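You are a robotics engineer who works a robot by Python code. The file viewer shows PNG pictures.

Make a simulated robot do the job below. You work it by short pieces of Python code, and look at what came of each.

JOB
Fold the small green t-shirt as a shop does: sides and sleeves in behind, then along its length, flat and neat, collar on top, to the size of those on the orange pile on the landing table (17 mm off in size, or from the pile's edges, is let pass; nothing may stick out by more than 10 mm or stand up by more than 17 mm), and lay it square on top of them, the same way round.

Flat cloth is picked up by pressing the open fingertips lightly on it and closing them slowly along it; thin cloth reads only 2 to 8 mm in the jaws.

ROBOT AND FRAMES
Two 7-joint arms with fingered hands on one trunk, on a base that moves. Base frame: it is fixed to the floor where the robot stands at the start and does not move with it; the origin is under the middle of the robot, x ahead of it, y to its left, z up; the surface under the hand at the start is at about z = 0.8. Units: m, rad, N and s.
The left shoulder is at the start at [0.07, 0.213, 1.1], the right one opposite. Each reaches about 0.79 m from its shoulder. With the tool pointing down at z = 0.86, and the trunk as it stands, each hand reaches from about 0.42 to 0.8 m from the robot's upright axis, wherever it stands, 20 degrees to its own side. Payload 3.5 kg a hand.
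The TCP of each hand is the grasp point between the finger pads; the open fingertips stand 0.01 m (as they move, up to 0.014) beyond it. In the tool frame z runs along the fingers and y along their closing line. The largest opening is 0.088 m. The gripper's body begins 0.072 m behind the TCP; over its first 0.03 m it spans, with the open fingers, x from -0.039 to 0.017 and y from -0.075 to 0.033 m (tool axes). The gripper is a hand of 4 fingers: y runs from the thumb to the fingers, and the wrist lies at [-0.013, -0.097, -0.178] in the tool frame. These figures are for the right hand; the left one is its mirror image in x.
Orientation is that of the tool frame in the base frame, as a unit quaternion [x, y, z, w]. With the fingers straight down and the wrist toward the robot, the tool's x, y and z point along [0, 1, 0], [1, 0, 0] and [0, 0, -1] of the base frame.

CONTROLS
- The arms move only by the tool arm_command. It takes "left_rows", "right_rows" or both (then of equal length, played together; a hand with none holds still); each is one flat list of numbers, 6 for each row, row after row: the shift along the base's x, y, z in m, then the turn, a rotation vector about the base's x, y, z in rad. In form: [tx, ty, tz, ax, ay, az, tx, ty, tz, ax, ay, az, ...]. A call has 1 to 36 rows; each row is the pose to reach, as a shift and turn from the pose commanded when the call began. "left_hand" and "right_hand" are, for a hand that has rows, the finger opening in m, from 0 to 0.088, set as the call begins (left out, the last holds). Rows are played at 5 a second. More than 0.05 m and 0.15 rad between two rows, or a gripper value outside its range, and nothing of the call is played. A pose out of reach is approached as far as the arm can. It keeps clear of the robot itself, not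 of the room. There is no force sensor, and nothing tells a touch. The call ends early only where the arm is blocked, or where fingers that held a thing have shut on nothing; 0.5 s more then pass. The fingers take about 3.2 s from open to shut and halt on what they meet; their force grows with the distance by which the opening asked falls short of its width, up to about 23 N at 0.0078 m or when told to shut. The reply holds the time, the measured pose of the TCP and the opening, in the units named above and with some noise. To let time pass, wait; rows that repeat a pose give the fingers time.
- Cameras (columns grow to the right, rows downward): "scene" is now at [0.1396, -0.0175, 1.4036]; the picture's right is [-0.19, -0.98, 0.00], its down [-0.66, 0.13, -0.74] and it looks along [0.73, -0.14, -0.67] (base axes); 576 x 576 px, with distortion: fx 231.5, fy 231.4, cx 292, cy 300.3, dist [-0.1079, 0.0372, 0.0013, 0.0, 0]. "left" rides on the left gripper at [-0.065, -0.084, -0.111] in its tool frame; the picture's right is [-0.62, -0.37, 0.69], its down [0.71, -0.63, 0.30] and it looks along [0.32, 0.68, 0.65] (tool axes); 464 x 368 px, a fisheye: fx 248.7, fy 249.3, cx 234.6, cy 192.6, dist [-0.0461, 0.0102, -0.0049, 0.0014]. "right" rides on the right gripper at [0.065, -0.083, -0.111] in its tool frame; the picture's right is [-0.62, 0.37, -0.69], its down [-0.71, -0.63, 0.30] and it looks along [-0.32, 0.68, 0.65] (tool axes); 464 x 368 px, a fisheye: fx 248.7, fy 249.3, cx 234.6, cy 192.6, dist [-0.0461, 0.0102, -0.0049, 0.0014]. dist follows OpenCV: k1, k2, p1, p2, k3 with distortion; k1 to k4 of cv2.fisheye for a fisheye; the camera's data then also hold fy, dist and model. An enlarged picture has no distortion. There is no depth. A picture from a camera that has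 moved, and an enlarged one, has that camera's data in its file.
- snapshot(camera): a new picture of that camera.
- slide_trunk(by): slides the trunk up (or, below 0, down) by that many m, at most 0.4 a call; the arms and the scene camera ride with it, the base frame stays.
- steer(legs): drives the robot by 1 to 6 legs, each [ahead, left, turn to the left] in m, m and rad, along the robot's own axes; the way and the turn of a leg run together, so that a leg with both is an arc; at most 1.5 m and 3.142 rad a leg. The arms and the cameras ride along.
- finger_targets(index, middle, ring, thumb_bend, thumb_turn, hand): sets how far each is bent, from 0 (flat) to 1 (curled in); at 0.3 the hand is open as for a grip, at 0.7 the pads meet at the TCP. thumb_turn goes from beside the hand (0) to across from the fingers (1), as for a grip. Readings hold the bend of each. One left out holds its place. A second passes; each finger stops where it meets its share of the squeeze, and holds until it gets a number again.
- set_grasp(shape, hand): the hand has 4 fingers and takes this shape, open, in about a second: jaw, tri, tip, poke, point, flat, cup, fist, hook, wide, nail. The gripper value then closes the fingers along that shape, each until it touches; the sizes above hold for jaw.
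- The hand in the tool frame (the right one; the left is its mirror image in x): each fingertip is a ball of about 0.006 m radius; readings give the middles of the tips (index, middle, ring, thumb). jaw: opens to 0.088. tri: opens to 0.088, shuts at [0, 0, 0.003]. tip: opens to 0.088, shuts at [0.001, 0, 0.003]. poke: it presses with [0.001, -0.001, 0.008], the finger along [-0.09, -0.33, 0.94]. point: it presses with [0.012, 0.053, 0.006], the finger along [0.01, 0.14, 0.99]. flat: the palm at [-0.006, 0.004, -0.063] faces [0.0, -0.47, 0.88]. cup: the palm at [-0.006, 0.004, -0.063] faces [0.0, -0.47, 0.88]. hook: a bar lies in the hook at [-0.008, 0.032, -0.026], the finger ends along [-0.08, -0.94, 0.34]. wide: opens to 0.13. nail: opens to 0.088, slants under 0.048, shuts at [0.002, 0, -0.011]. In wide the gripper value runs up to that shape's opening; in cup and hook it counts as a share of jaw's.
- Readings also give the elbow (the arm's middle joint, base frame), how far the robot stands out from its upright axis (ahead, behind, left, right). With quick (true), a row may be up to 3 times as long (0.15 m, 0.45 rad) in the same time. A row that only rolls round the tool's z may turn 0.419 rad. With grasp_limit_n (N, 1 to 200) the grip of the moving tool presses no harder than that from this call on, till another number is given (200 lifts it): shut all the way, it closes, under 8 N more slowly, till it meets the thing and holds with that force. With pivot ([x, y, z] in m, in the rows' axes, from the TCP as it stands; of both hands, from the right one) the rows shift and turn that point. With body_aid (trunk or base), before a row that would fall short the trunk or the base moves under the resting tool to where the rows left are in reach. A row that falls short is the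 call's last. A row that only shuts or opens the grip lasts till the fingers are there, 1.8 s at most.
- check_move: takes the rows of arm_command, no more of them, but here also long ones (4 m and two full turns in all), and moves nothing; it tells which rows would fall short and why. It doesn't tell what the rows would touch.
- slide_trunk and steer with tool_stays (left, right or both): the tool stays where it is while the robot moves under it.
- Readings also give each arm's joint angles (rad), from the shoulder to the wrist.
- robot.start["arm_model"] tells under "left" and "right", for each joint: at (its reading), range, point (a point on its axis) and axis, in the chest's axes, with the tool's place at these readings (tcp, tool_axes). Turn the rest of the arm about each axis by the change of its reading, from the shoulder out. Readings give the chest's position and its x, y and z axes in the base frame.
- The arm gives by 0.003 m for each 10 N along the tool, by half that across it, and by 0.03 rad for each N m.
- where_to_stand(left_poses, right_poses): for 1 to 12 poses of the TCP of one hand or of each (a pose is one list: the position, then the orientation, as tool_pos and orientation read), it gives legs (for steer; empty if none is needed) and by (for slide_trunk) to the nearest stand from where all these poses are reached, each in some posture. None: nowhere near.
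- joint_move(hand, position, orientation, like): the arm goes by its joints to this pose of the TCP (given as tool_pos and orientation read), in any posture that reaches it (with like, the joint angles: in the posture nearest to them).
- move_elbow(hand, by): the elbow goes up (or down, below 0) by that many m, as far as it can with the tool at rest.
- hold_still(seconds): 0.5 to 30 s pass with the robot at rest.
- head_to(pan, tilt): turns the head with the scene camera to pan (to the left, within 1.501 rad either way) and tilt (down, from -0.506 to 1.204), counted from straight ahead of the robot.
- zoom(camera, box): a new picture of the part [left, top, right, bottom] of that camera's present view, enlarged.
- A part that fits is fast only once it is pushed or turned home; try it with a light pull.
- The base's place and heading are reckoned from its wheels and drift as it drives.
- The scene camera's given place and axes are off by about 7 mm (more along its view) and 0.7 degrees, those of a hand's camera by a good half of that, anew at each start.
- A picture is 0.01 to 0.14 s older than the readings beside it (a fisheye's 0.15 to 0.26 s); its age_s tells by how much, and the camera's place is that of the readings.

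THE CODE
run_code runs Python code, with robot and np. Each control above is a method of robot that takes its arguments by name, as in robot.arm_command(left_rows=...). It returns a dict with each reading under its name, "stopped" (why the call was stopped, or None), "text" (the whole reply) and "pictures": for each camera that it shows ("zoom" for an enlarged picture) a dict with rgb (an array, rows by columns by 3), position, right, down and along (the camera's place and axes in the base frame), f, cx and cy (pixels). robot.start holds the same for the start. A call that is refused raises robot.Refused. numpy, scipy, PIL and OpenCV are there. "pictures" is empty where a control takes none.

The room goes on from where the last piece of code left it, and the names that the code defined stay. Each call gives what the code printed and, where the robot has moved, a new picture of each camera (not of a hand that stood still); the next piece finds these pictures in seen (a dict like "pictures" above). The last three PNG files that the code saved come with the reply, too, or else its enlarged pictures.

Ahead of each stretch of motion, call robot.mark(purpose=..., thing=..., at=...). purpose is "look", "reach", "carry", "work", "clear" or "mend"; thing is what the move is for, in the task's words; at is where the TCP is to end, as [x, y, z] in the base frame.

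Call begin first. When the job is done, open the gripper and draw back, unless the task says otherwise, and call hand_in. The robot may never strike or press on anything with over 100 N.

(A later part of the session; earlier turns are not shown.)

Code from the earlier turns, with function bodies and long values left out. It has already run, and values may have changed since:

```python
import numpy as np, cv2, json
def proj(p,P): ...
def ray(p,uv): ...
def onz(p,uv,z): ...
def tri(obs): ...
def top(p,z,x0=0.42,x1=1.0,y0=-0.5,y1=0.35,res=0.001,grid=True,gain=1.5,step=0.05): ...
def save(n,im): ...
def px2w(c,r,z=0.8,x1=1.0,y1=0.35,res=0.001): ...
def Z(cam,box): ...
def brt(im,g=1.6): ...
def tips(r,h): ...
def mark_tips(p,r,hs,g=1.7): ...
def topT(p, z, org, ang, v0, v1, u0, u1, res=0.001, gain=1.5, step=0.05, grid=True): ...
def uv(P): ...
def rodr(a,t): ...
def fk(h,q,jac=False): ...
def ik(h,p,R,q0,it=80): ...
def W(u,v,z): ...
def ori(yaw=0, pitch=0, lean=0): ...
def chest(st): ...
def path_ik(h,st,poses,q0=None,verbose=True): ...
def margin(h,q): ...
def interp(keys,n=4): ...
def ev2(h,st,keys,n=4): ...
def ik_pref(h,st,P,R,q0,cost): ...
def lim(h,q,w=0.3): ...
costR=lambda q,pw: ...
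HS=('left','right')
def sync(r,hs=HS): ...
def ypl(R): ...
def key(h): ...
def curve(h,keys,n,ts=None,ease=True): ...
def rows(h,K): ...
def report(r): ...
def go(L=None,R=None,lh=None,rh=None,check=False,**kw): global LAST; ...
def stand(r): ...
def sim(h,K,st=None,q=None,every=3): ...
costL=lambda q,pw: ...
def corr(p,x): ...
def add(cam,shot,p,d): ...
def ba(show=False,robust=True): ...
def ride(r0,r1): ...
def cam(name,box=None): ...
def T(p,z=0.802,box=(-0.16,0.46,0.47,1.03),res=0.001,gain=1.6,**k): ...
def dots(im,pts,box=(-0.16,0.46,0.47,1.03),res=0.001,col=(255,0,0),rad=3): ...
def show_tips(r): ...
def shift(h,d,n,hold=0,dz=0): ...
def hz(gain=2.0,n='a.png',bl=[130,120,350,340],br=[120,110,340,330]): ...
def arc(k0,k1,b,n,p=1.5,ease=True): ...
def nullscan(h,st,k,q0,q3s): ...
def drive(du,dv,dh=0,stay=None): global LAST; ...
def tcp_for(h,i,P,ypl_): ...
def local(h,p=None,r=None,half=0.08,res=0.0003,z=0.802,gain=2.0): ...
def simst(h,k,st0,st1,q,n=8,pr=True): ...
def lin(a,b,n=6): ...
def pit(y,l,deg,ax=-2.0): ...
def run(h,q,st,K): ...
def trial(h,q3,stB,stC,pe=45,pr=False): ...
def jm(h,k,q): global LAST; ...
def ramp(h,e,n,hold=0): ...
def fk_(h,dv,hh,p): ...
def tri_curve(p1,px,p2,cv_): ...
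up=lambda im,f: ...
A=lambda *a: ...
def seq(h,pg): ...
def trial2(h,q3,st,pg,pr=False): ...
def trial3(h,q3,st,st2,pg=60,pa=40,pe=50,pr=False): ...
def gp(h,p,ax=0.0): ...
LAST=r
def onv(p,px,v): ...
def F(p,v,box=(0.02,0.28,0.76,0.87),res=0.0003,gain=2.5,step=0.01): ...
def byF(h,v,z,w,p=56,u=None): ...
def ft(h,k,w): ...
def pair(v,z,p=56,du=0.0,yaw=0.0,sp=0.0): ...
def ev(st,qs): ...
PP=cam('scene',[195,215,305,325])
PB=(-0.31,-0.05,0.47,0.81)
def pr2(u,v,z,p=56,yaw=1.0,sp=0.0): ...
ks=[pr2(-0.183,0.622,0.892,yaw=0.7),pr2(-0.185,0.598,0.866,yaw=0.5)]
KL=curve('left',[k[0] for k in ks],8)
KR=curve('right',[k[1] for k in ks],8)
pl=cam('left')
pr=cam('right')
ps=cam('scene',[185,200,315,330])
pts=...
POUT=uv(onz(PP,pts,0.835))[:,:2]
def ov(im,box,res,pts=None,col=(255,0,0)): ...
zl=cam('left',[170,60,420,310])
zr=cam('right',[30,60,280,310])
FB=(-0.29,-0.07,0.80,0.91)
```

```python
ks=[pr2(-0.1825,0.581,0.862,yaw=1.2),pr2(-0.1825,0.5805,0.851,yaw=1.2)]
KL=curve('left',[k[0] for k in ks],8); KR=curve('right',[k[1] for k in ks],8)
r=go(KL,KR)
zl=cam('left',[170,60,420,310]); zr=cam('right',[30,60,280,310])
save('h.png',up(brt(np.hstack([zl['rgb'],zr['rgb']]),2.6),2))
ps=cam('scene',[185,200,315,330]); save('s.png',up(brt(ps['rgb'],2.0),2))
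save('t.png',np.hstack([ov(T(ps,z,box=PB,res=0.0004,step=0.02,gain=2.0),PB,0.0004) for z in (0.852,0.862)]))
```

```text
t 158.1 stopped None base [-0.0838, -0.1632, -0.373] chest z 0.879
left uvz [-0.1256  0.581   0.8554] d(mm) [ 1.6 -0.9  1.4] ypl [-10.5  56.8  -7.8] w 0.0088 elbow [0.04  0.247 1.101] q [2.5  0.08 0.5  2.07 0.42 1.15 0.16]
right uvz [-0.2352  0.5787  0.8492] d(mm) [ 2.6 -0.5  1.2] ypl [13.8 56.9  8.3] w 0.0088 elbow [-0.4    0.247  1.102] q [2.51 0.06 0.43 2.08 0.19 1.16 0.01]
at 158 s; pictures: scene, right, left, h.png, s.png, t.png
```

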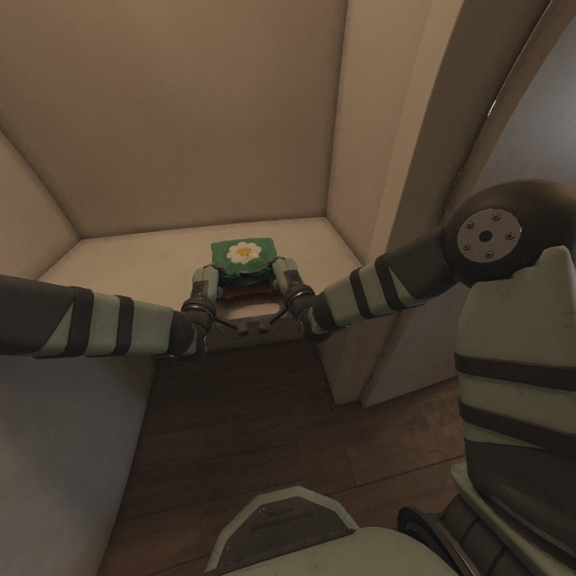

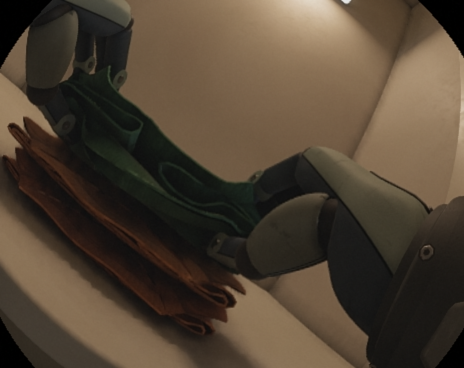

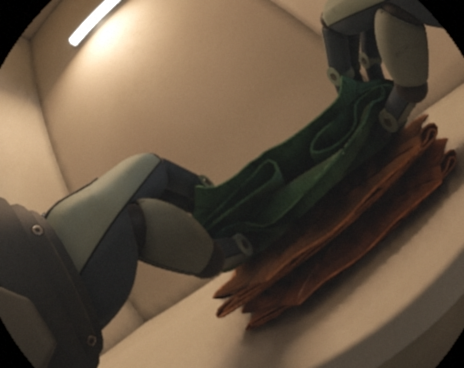

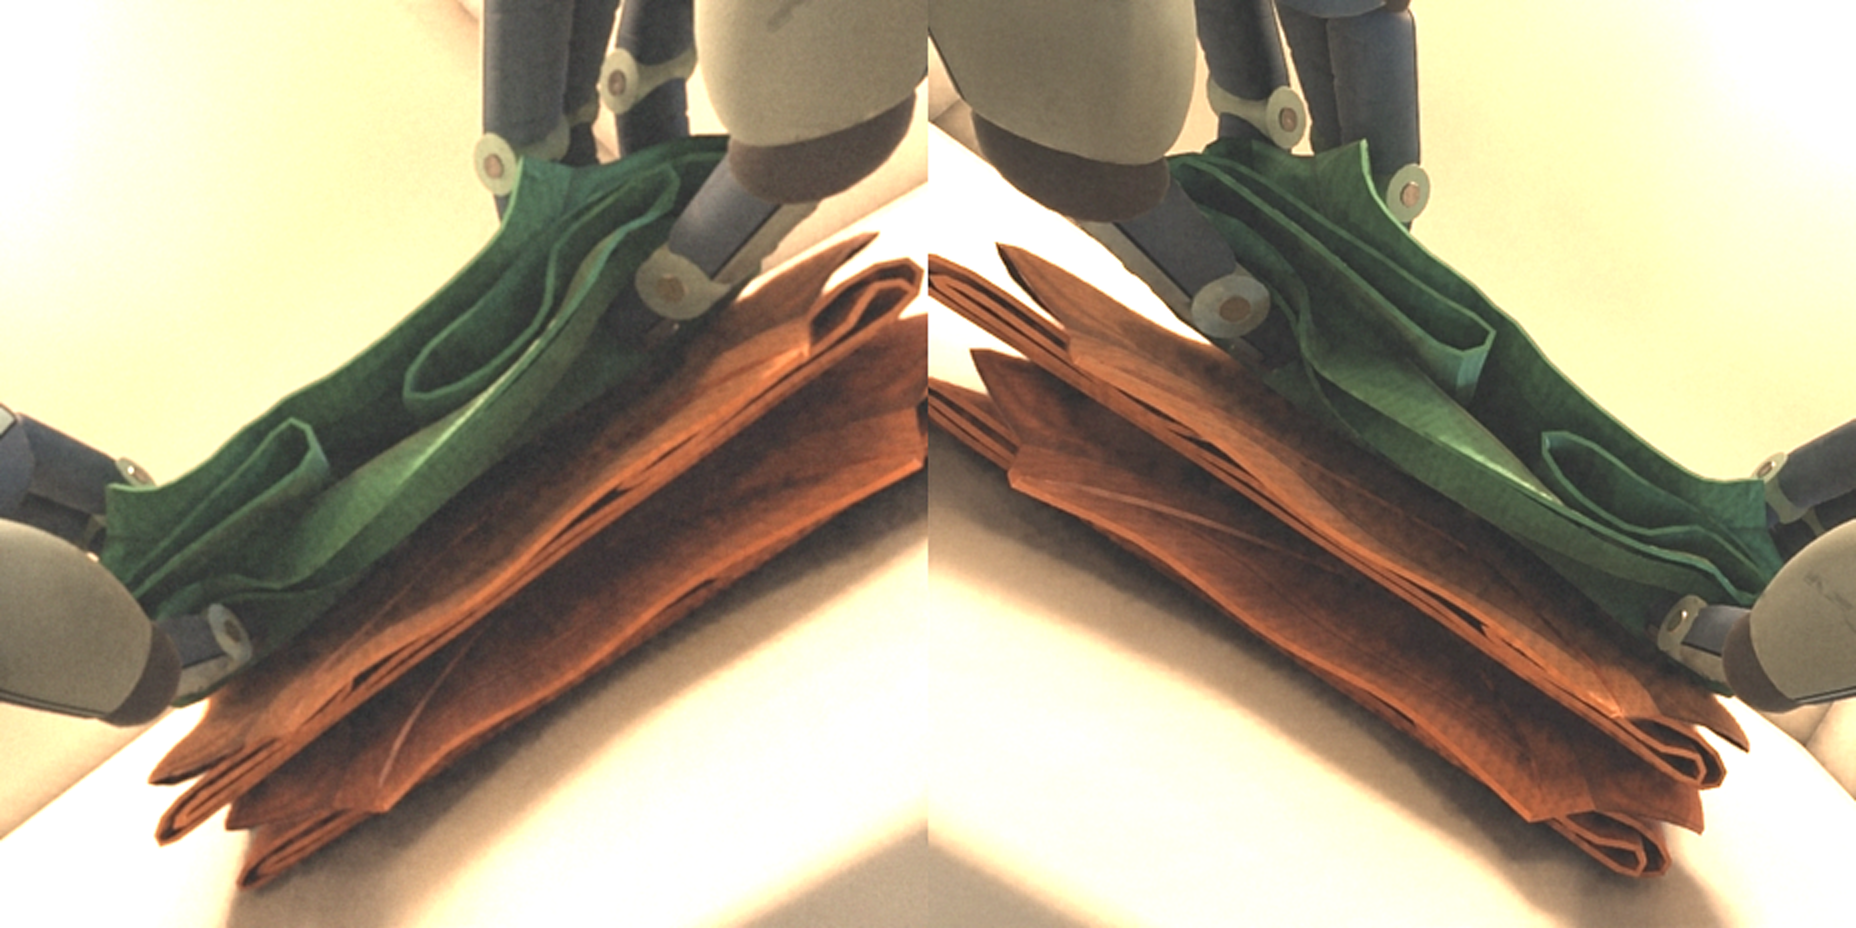

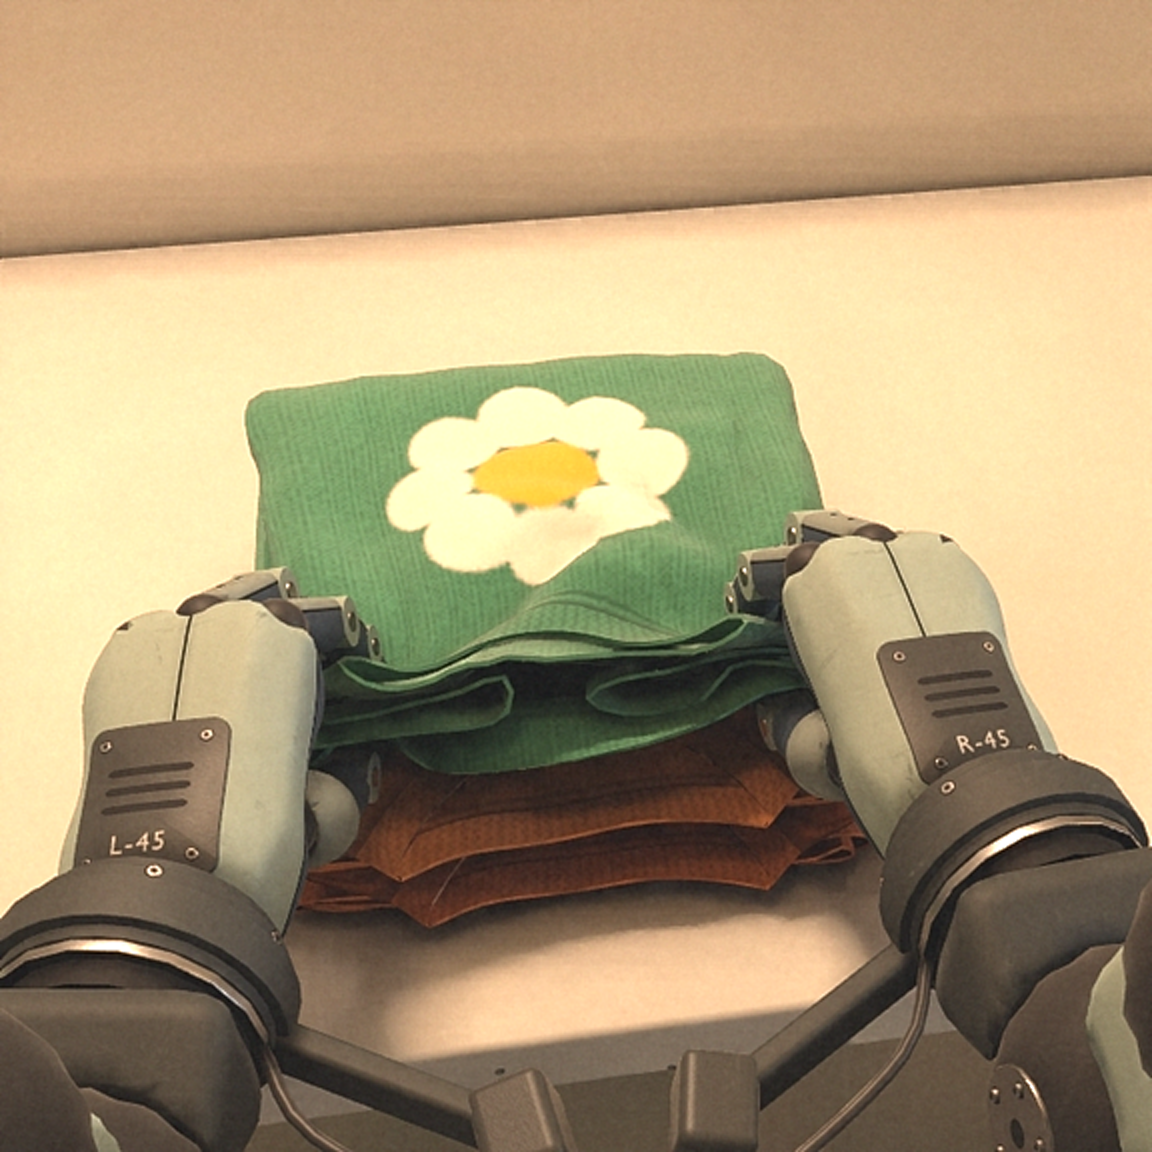

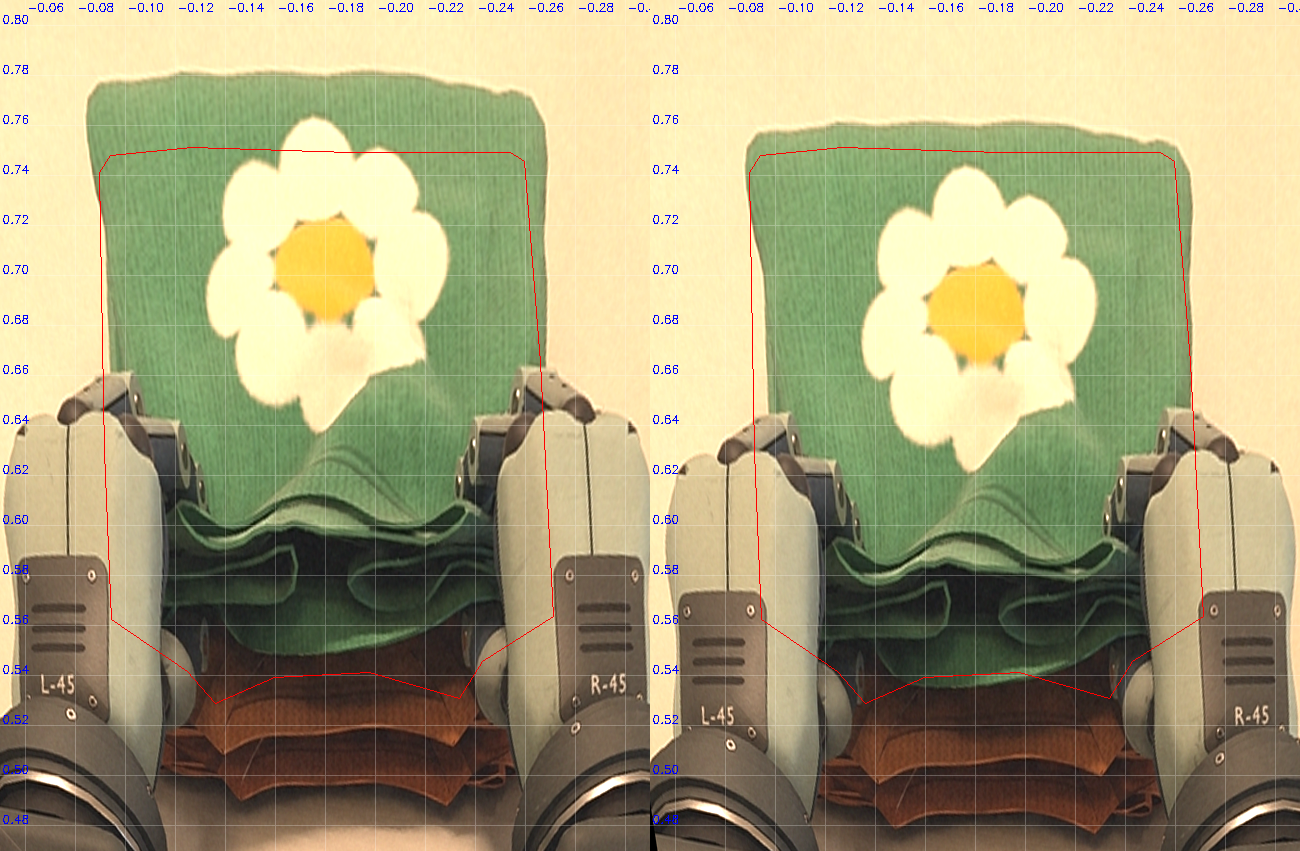

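```python
ks=[pr2(-0.1825,0.5745,0.851,yaw=1.2)]
KL=curve('left',[k[0] for k in ks],2); KR=curve('right',[k[1] for k in ks],2)
r=go(KL,KR)
ks=[pr2(-0.1825,0.577,0.856,yaw=1.2),pr2(-0.1825,0.574,0.8605,yaw=1.2,sp=0.004),pr2(-0.1825,0.553,0.8615,yaw=1.2,sp=0.02),pr2(-0.1825,0.535,0.863,yaw=1.2,sp=0.04)]
ts=np.array([0,0.5,1.0,1.7,2.4])/2.4
KL=curve('left',[k[0] for k in ks],12,ts=ts,ease=False); KR=curve('right',[k[1] for k in ks],12,ts=ts,ease=False)
sim('left',KL,every=4); sim('right',KR,every=4)
go(KL,KR,check=True)
```

```text
t 158.8 stopped None base [-0.0838, -0.1632, -0.373] chest z 0.879
left uvz [-0.1253  0.5747  0.8552] d(mm) [ 1.9 -1.1  1.2] ypl [-10.4  56.7  -7.7] w 0.0088 elbow [0.045 0.247 1.1  ] q [2.5  0.1  0.53 2.1  0.46 1.17 0.17]
right uvz [-0.2355  0.5724  0.849 ] d(mm) [ 2.3 -0.7  1. ] ypl [13.6 56.9  8.3] w 0.0088 elbow [-0.405  0.246  1.102] q [2.52 0.08 0.45 2.1  0.21 1.18 0.02]
l 0 [ -0.127   0.577   0.856 -10.479  56.796  -7.775] e 0.0 q [2.49 0.09 0.55 2.07 0.47 1.15 0.17] elb [0.04 0.25 1.1 ] j5 [-0.07  0.35  0.93]
l 4 [ -0.125   0.575   0.864 -10.479  56.796  -7.775] e 0.0 q [2.52 0.1  0.55 2.08 0.47 1.13 0.17] elb [0.05 0.24 1.1 ] j5 [-0.07  0.34  0.94]
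l 8 [ -0.116   0.551   0.865 -10.479  56.796  -7.775] e 0.0 q [2.53 0.17 0.61 2.18 0.59 1.18 0.21] elb [0.06 0.24 1.11] j5 [-0.06  0.32  0.94]
l 11 [ -0.107   0.536   0.866 -10.479  56.796  -7.775] e 0.0 q [2.54 0.22 0.64 2.25 0.68 1.21 0.24] elb [0.08 0.23 1.11] j5 [-0.06  0.31  0.95]
r 0 [-0.238  0.575  0.85  13.724 56.915  8.322] e 0.0 q [2.53 0.04 0.37 2.09 0.12 1.16 0.01] elb [-0.4   0.24  1.11] j5 [-0.32  0.35  0.93]
r 4 [-0.24   0.573  0.857 13.724 56.915  8.322] e 0.0 q [2.56 0.05 0.37 2.1  0.12 1.15 0.01] elb [-0.4   0.24  1.11] j5 [-0.32  0.35  0.93]
r 8 [-0.249  0.549  0.859 13.724 56.915  8.322] e 0.0 q [2.61 0.07 0.37 2.21 0.12 1.2  0.02] elb [-0.4   0.22  1.12] j5 [-0.33  0.33  0.94]
r 11 [-0.258  0.534  0.86  13.724 56.915  8.322] e 0.0 q [2.66 0.06 0.32 2.27 0.07 1.22 0.01] elb [-0.4   0.21  1.13] j5 [-0.34  0.32  0.94]
every row is in reach
left fingertips at the last pose, as now bent (base frame): [[0.465, -0.301, 0.875], [0.471, -0.29, 0.872], [0.475, -0.275, 0.867], [0.456, -0.294, 0.861]]
right fingertips at the last pose, as now bent (base frame): [[0.412, -0.43, 0.869], [0.41, -0.444, 0.866], [0.404, -0.457, 0.862], [0.4, -0.431, 0.855]]
at 159 s; pictures: scene, right, left
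```

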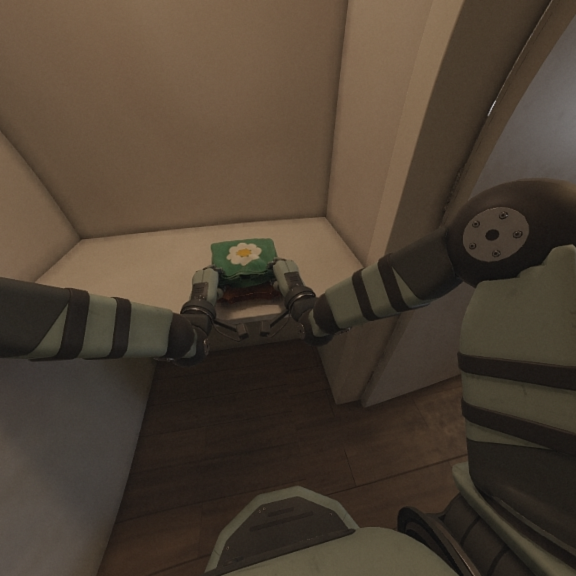

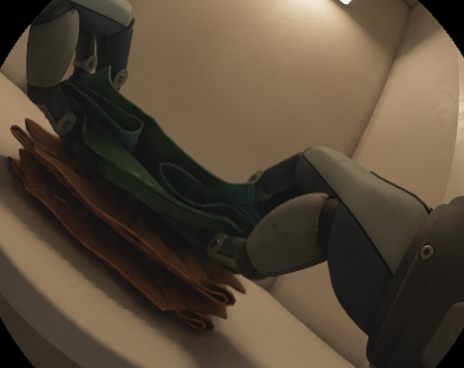

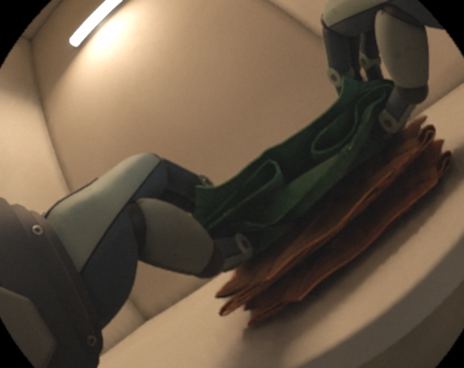

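```python
robot.mark(purpose="clear", thing="folded green t-shirt (let go on the pile)", at=list(map(float,W(*KR[-1][:3]))))
r=go(KL,KR,lh=0.04,rh=0.04)
def look3(box=[185,200,315,330],zs=(0.852,0.862)):
    global pl,pr,ps
    pl=cam('left'); pr=cam('right')
    save('h.png',up(brt(np.hstack([pl['rgb'],pr['rgb']]),2.2),2))
    ps=cam('scene',box); save('s.png',up(brt(ps['rgb'],2.0),2))
    save('t.png',np.hstack([ov(T(ps,z,box=PB,res=0.0004,step=0.02,gain=2.0),PB,0.0004) for z in zs]))
look3()
for h in HS: print(h,uv(tips(LAST,h)).round(3))
```

```text
t 162.8 stopped None base [-0.0838, -0.1632, -0.373] chest z 0.8791
left uvz [-0.1057  0.5353  0.8667] d(mm) [ 1.5 -0.6  0.7] ypl [-10.5  56.8  -7.8] w 0.0408 elbow [0.079 0.229 1.11 ] q [2.57 0.22 0.61 2.27 0.63 1.22 0.23]
right uvz [-0.255   0.5339  0.8609] d(mm) [ 2.8 -0.2  0.9] ypl [13.6 56.9  8.3] w 0.0408 elbow [-0.424  0.221  1.12 ] q [2.62 0.14 0.44 2.28 0.24 1.23 0.02]
left [[-0.111  0.553  0.887]
 [-0.098  0.554  0.885]
 [-0.083  0.554  0.884]
 [-0.107  0.522  0.843]]
right [[-0.249  0.55   0.881]
 [-0.262  0.552  0.88 ]
 [-0.277  0.554  0.879]
 [-0.255  0.521  0.838]]
at 163 s; pictures: scene, right, left, h.png, s.png, t.png
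```

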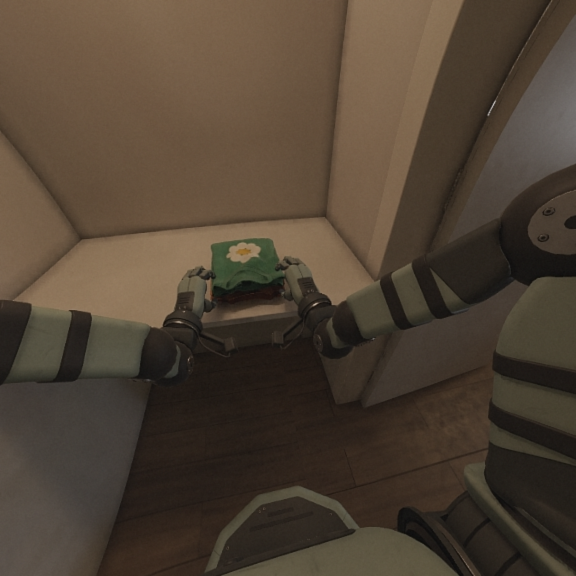

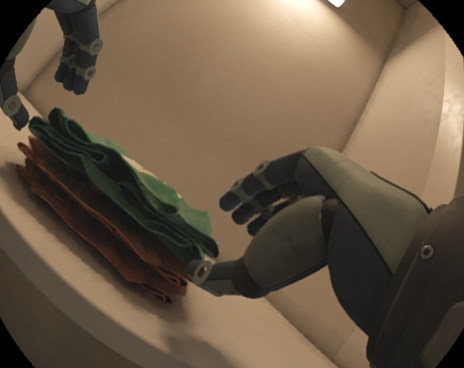

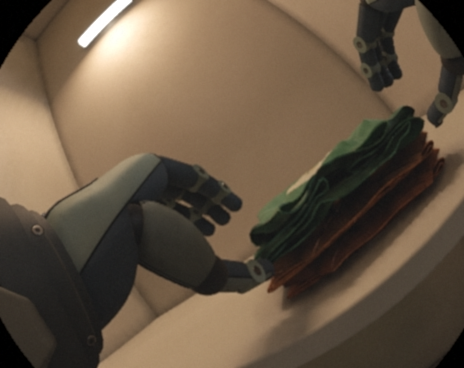

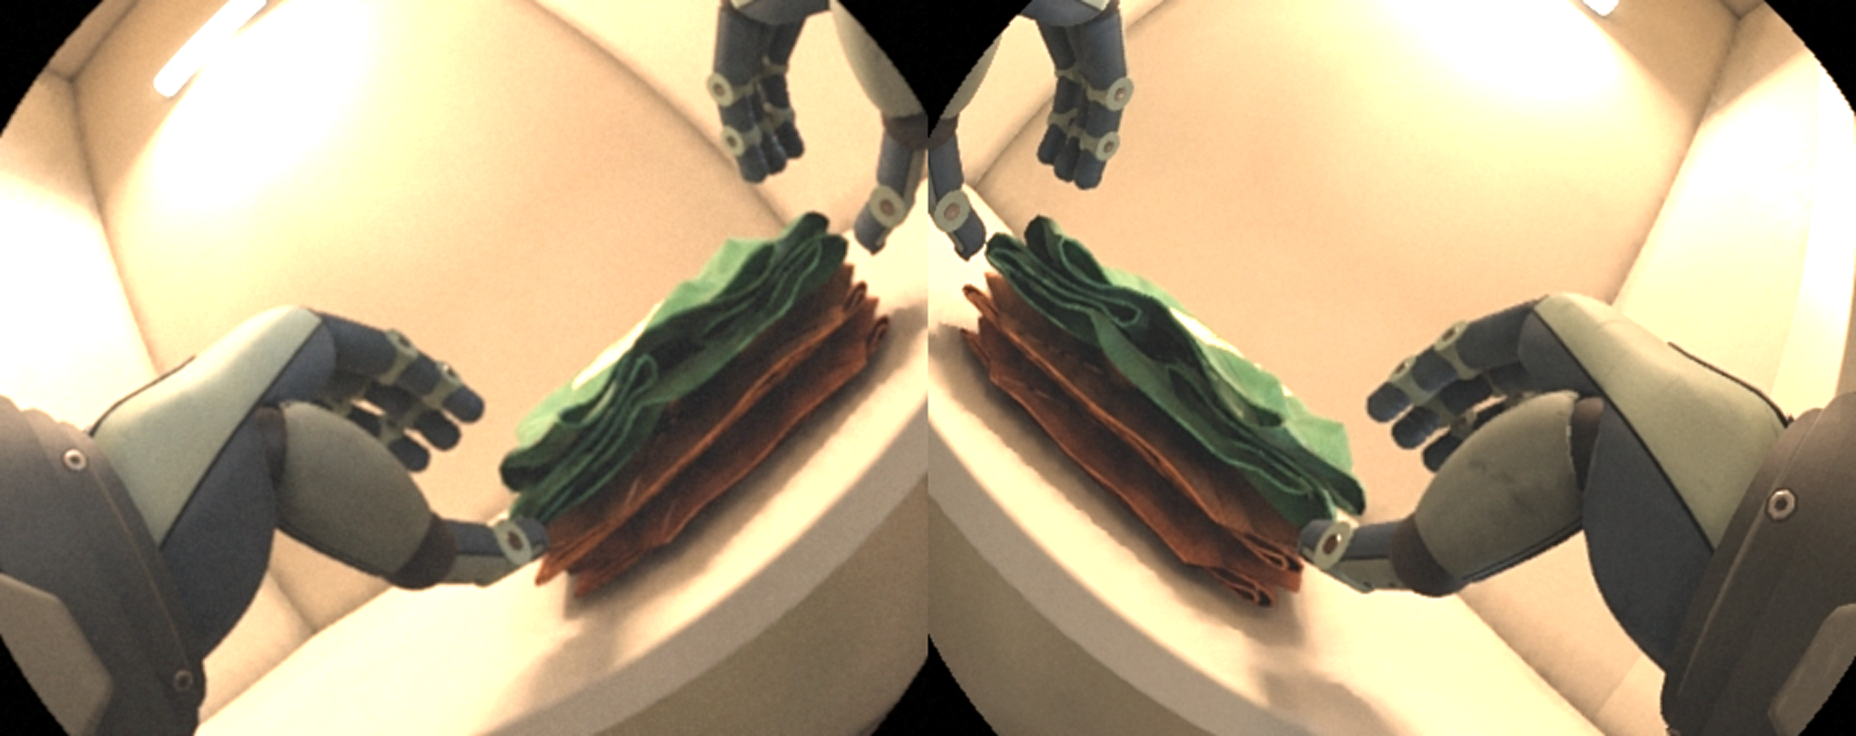

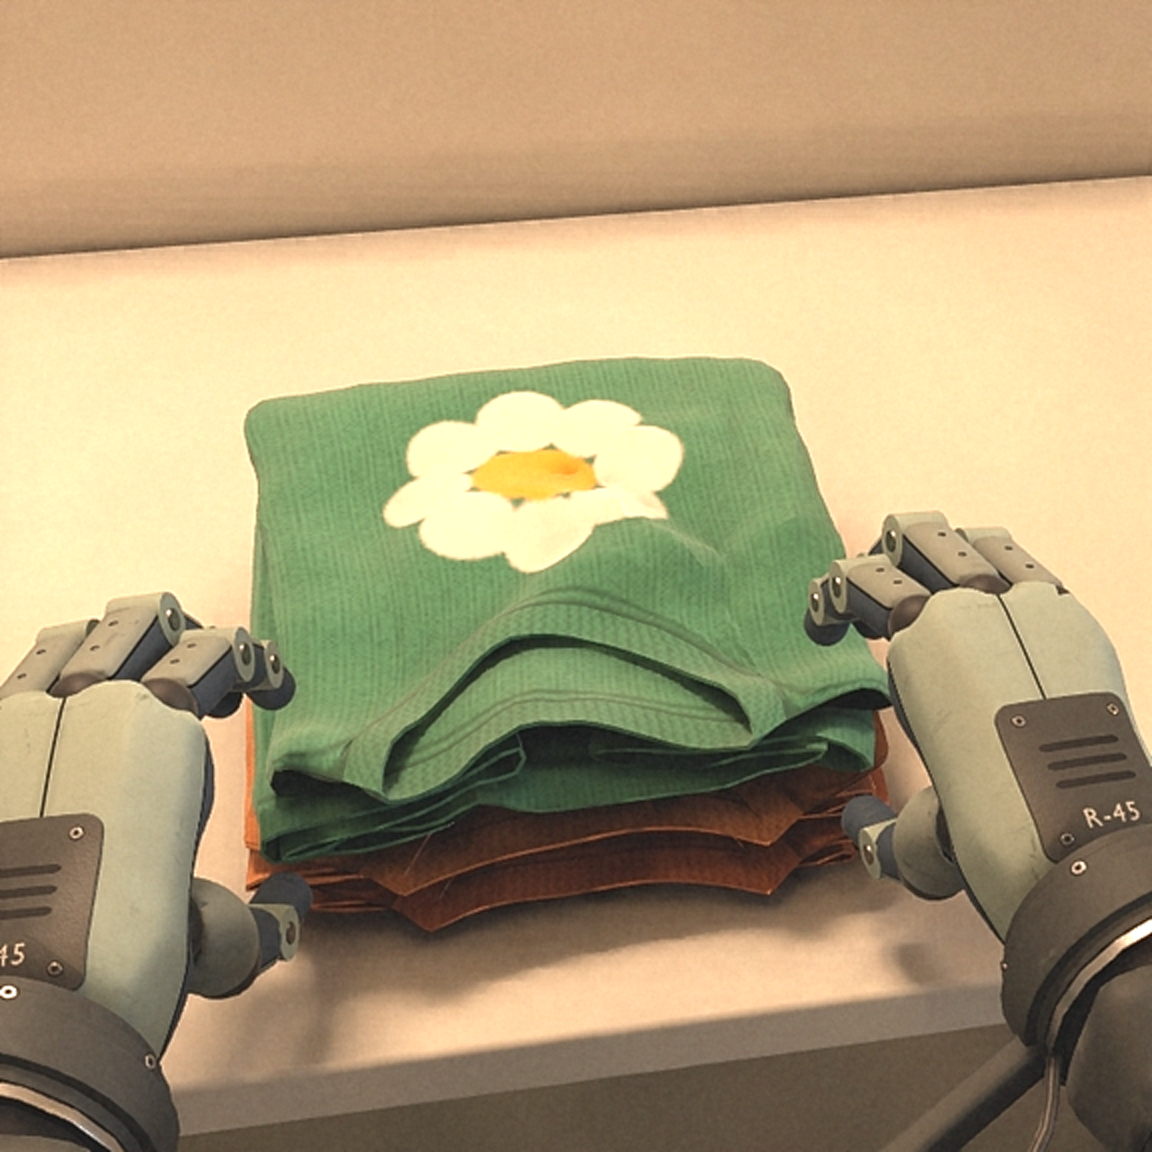

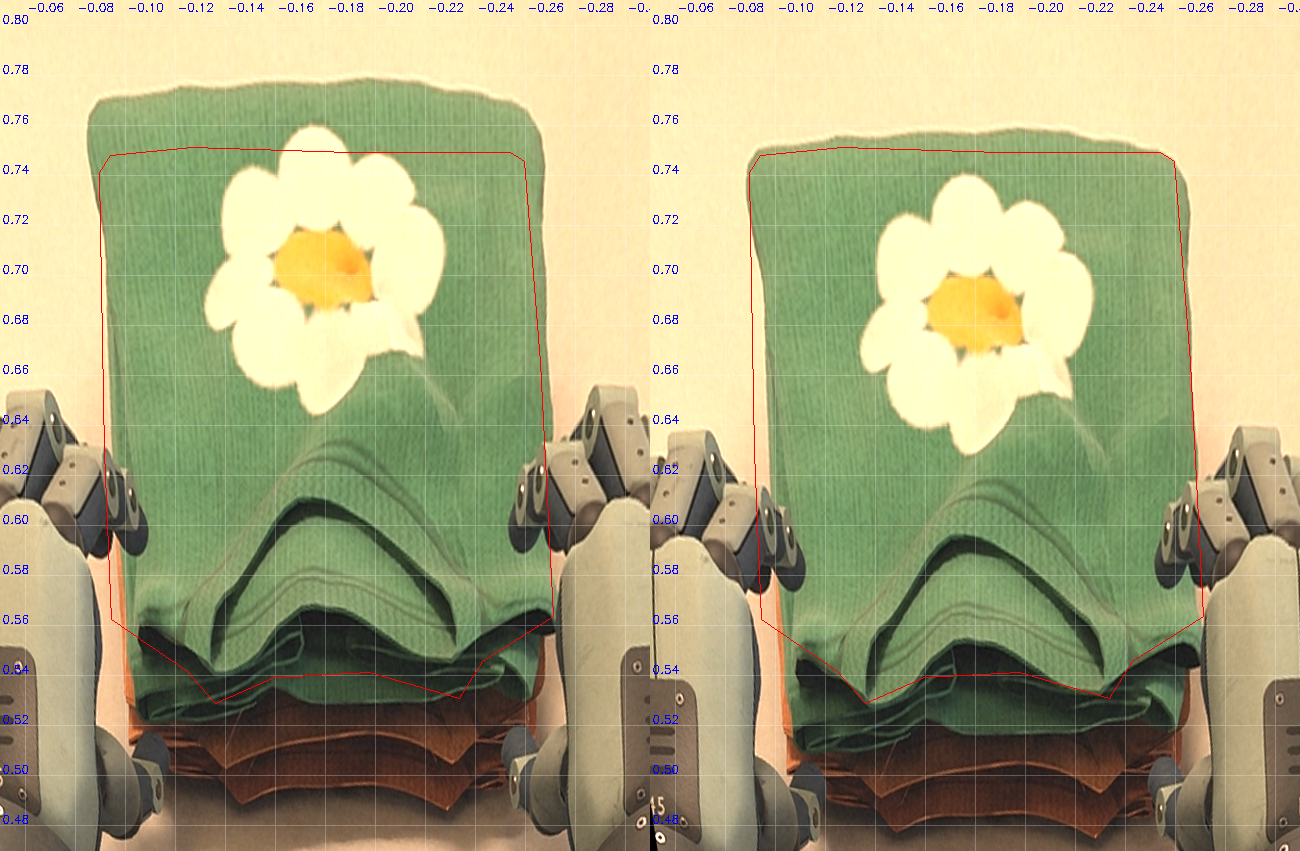

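```python
zl=cam('left',[235,90,455,310]); zr=cam('right',[5,90,225,310])
save('h.png',up(brt(np.hstack([zl['rgb'],zr['rgb']]),2.2),2))
FB=(-0.30,-0.06,0.79,0.90)
save('f.png',np.vstack([np.hstack([F(zl,v,box=FB,res=0.0003,gain=2.0),F(zr,v,box=FB,res=0.0003,gain=2.0)]) for v in (0.545,0.63)]))
pz=cam('scene',[200,225,295,320]); save('s.png',up(brt(pz['rgb'],1.8),2))
print(uv(zl['position']),uv(zr['position']),uv(ps['position']),zl['rgb'].shape)
```

```text
[-0.14539718  0.38550229  0.86645933] [-0.22739049  0.38484468  0.8622733 ] [-0.2041482   0.12143686  1.17982104] (464, 464, 3)
at 163 s; pictures: h.png, f.png, s.png
```

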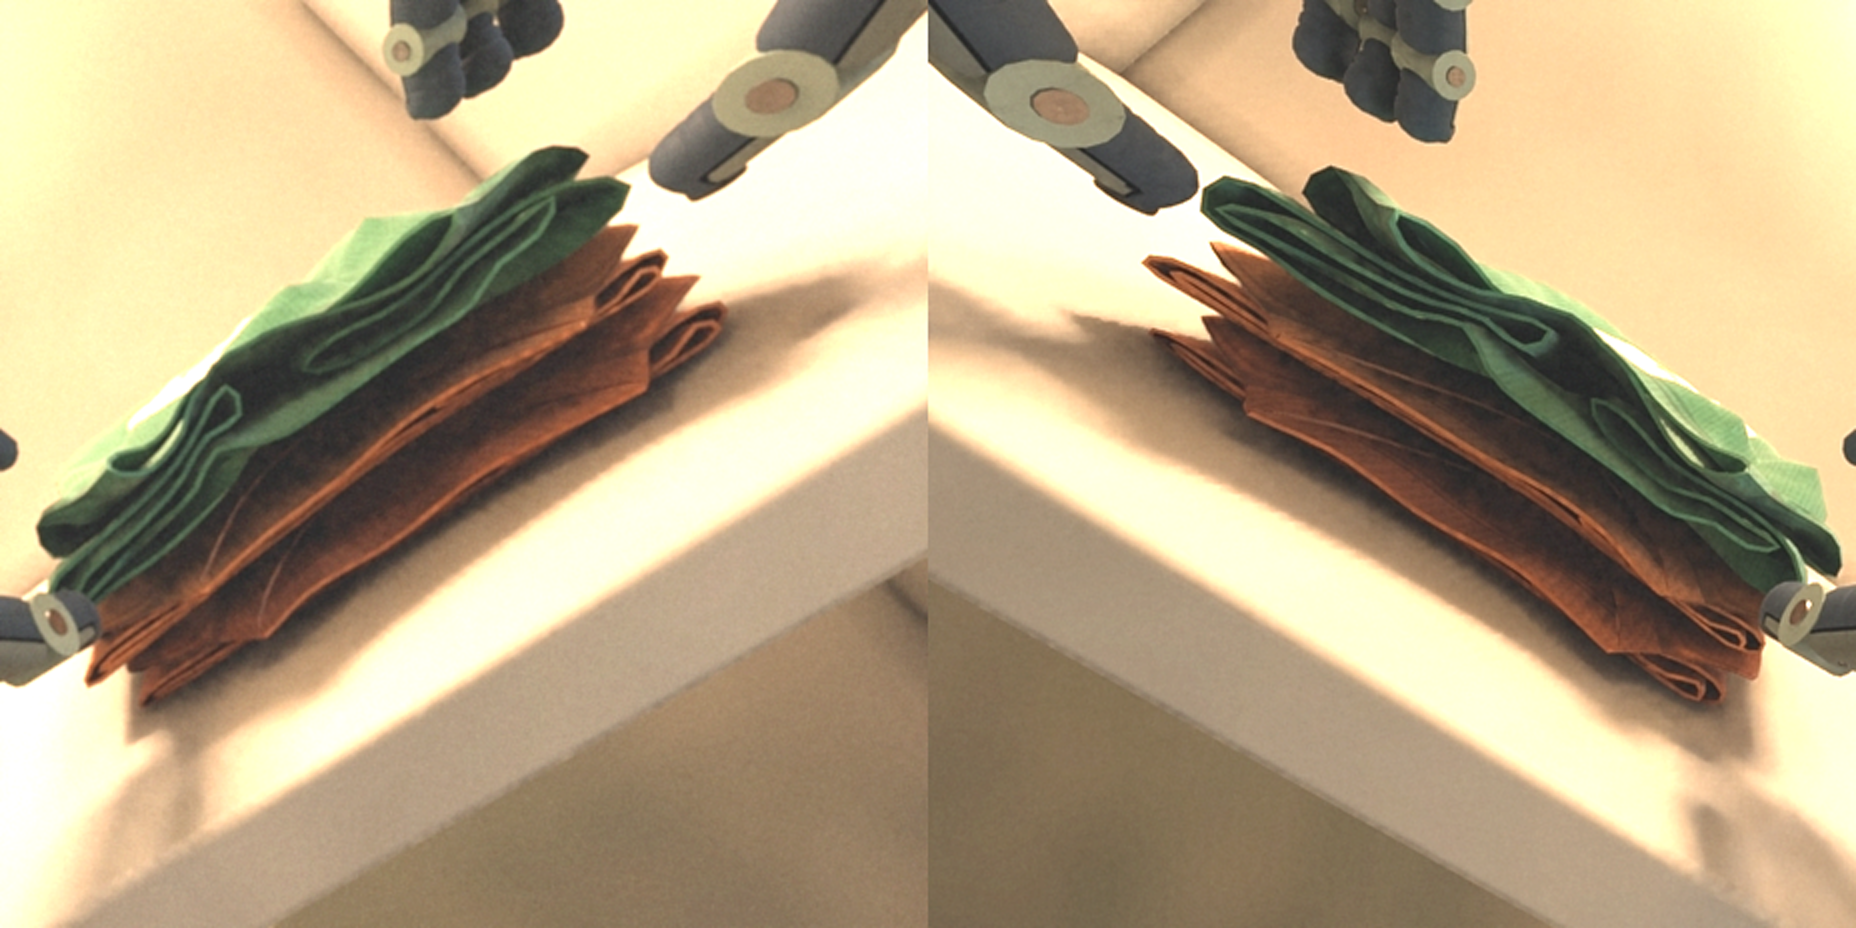

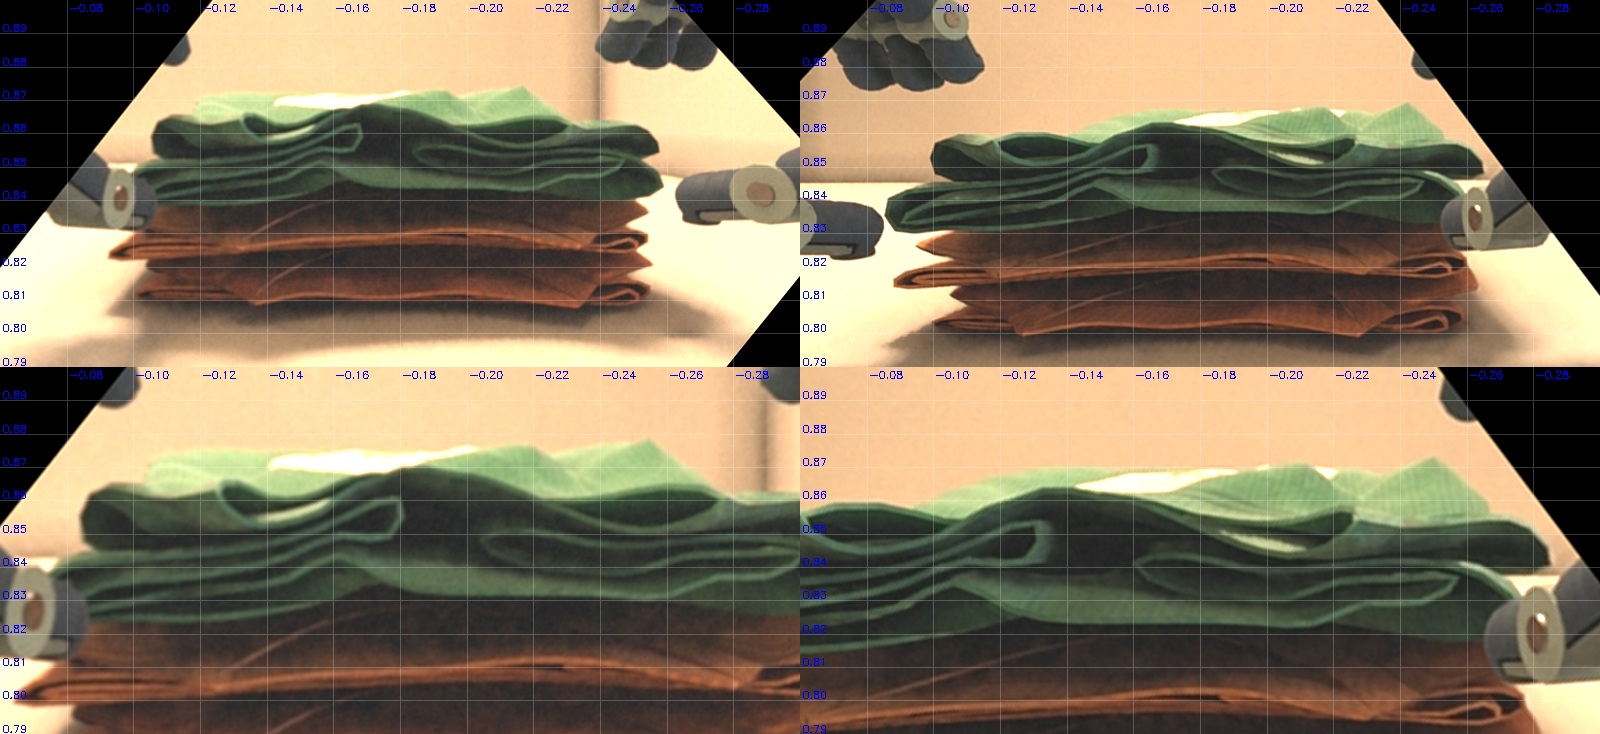

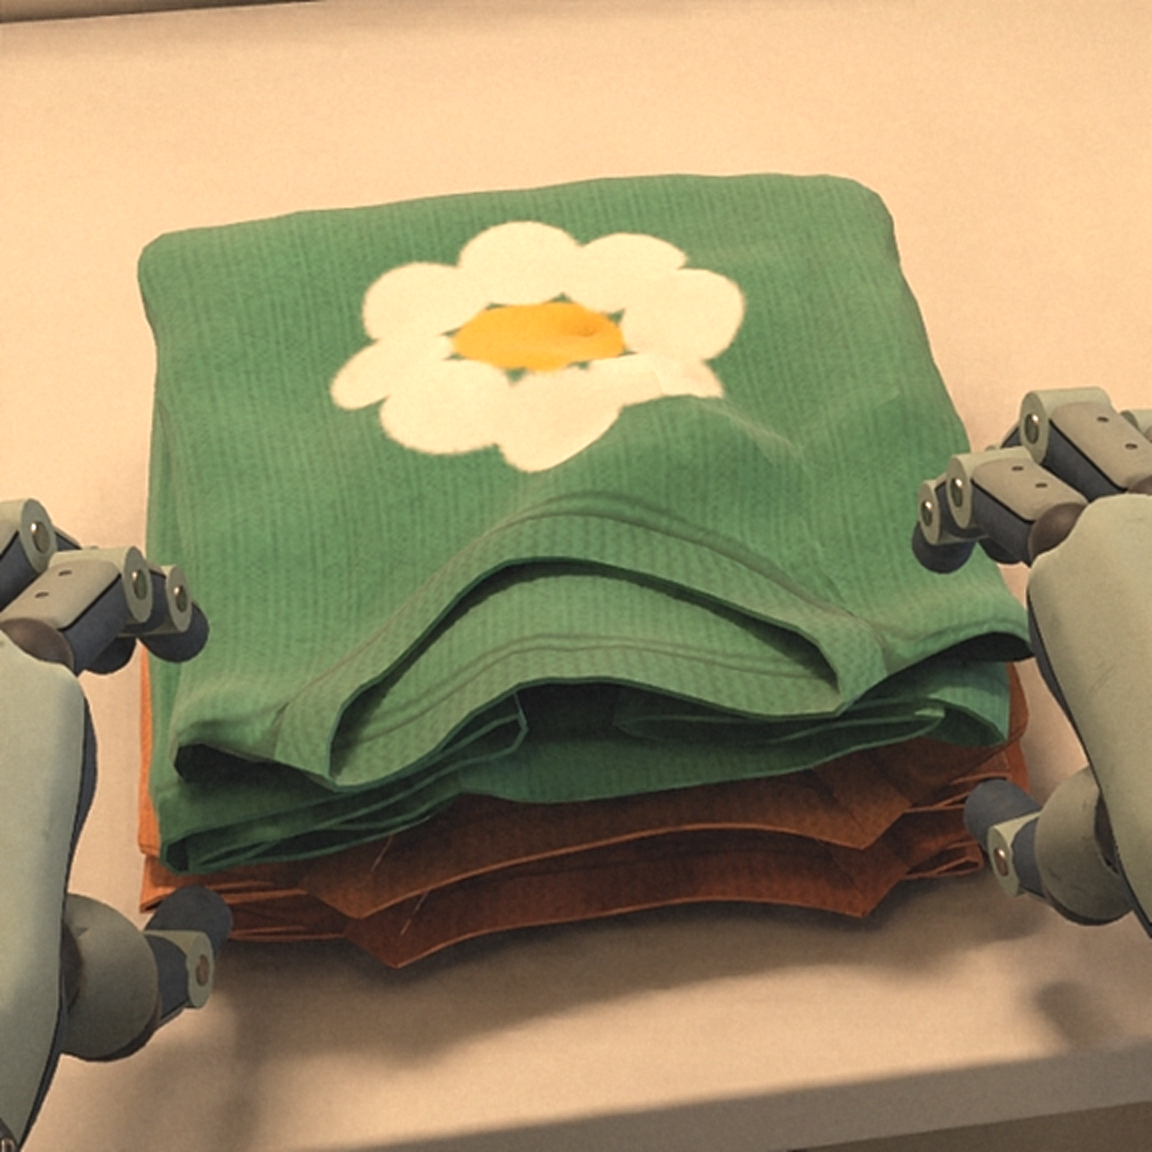

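```python
zl2=cam('left',[240,100,425,285]); zr2=cam('right',[35,100,220,285])
FB=(-0.29,-0.07,0.83,0.89)
a=F(zl2,0.62,box=FB,res=0.00015,gain=1.5); b=F(zr2,0.62,box=FB,res=0.00015,gain=1.5)
save('f.png',np.vstack([a,b]))
g=pz['rgb'].astype(float)[...,1]; g=cv2.GaussianBlur(g,(0,0),1.5); lo,hi=np.percentile(g[200:330,100:450],[1,85])
save('s.png',up(np.clip((g-lo)/(hi-lo)*200+20,0,255).astype(np.uint8),2))
P=lambda x,y:(x/2,y/2); Pr=lambda x,y:((x-928)/2,y/2)
for n,obs in {'petalL':[(pz,P(331,385)),(zl,P(128,425))],
 'peak1':[(zl,P(365,217)),(zr,Pr(1815,468))],'peak1s':[(zl,P(365,217)),(pz,P(885,393))],
 'hemL':[(pz,P(185,872)),(zr,Pr(1205,212))],'hemR':[(pz,P(1005,742)),(zl,P(628,190))],
 'shL':[(pz,P(176,765)),(zl,P(38,532))],'shR':[(pz,P(1030,645)),(zl,P(587,155))],
 'tipL':[(pz,P(335,785)),(zl,P(110,466))],'tipR':[(pz,P(843,708)),(zl,P(452,218))],
 'flapL':[(pz,P(524,725)),(zl,P(240,405))],'otipL':[(pz,P(362,917)),(zl,P(208,587))],'otipR':[(pz,P(866,849)),(zl,P(583,327))]}.items():
    X,e=tri(obs); print(n,uv(X).round(4),e)
```

```text
petalL [-0.1389  0.6534  0.8722] [0.0024, 0.0024]
peak1 [-0.2485  0.6161  0.8748] [0.0026, 0.0026]
peak1s [-0.2511  0.6205  0.8773] [0.0007, 0.0007]
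hemL [-0.1026  0.5353  0.8361] [0.0045, 0.0045]
hemR [-0.2622  0.5471  0.8415] [0.0027, 0.0027]
shL [-0.1083  0.5407  0.862 ] [0.0003, 0.0003]
shR [-0.2709  0.5618  0.8525] [0.0015, 0.0015]
tipL [-0.1361  0.5265  0.8642] [0.0019, 0.0019]
tipR [-0.2297  0.5395  0.8603] [0.0029, 0.0029]
flapL [-0.1697  0.5497  0.8558] [0.0018, 0.0018]
otipL [-0.1354  0.5292  0.8297] [0.0011, 0.0011]
otipR [-0.2322  0.5385  0.8254] [0.0027, 0.0027]
at 163 s; pictures: f.png, s.png
```

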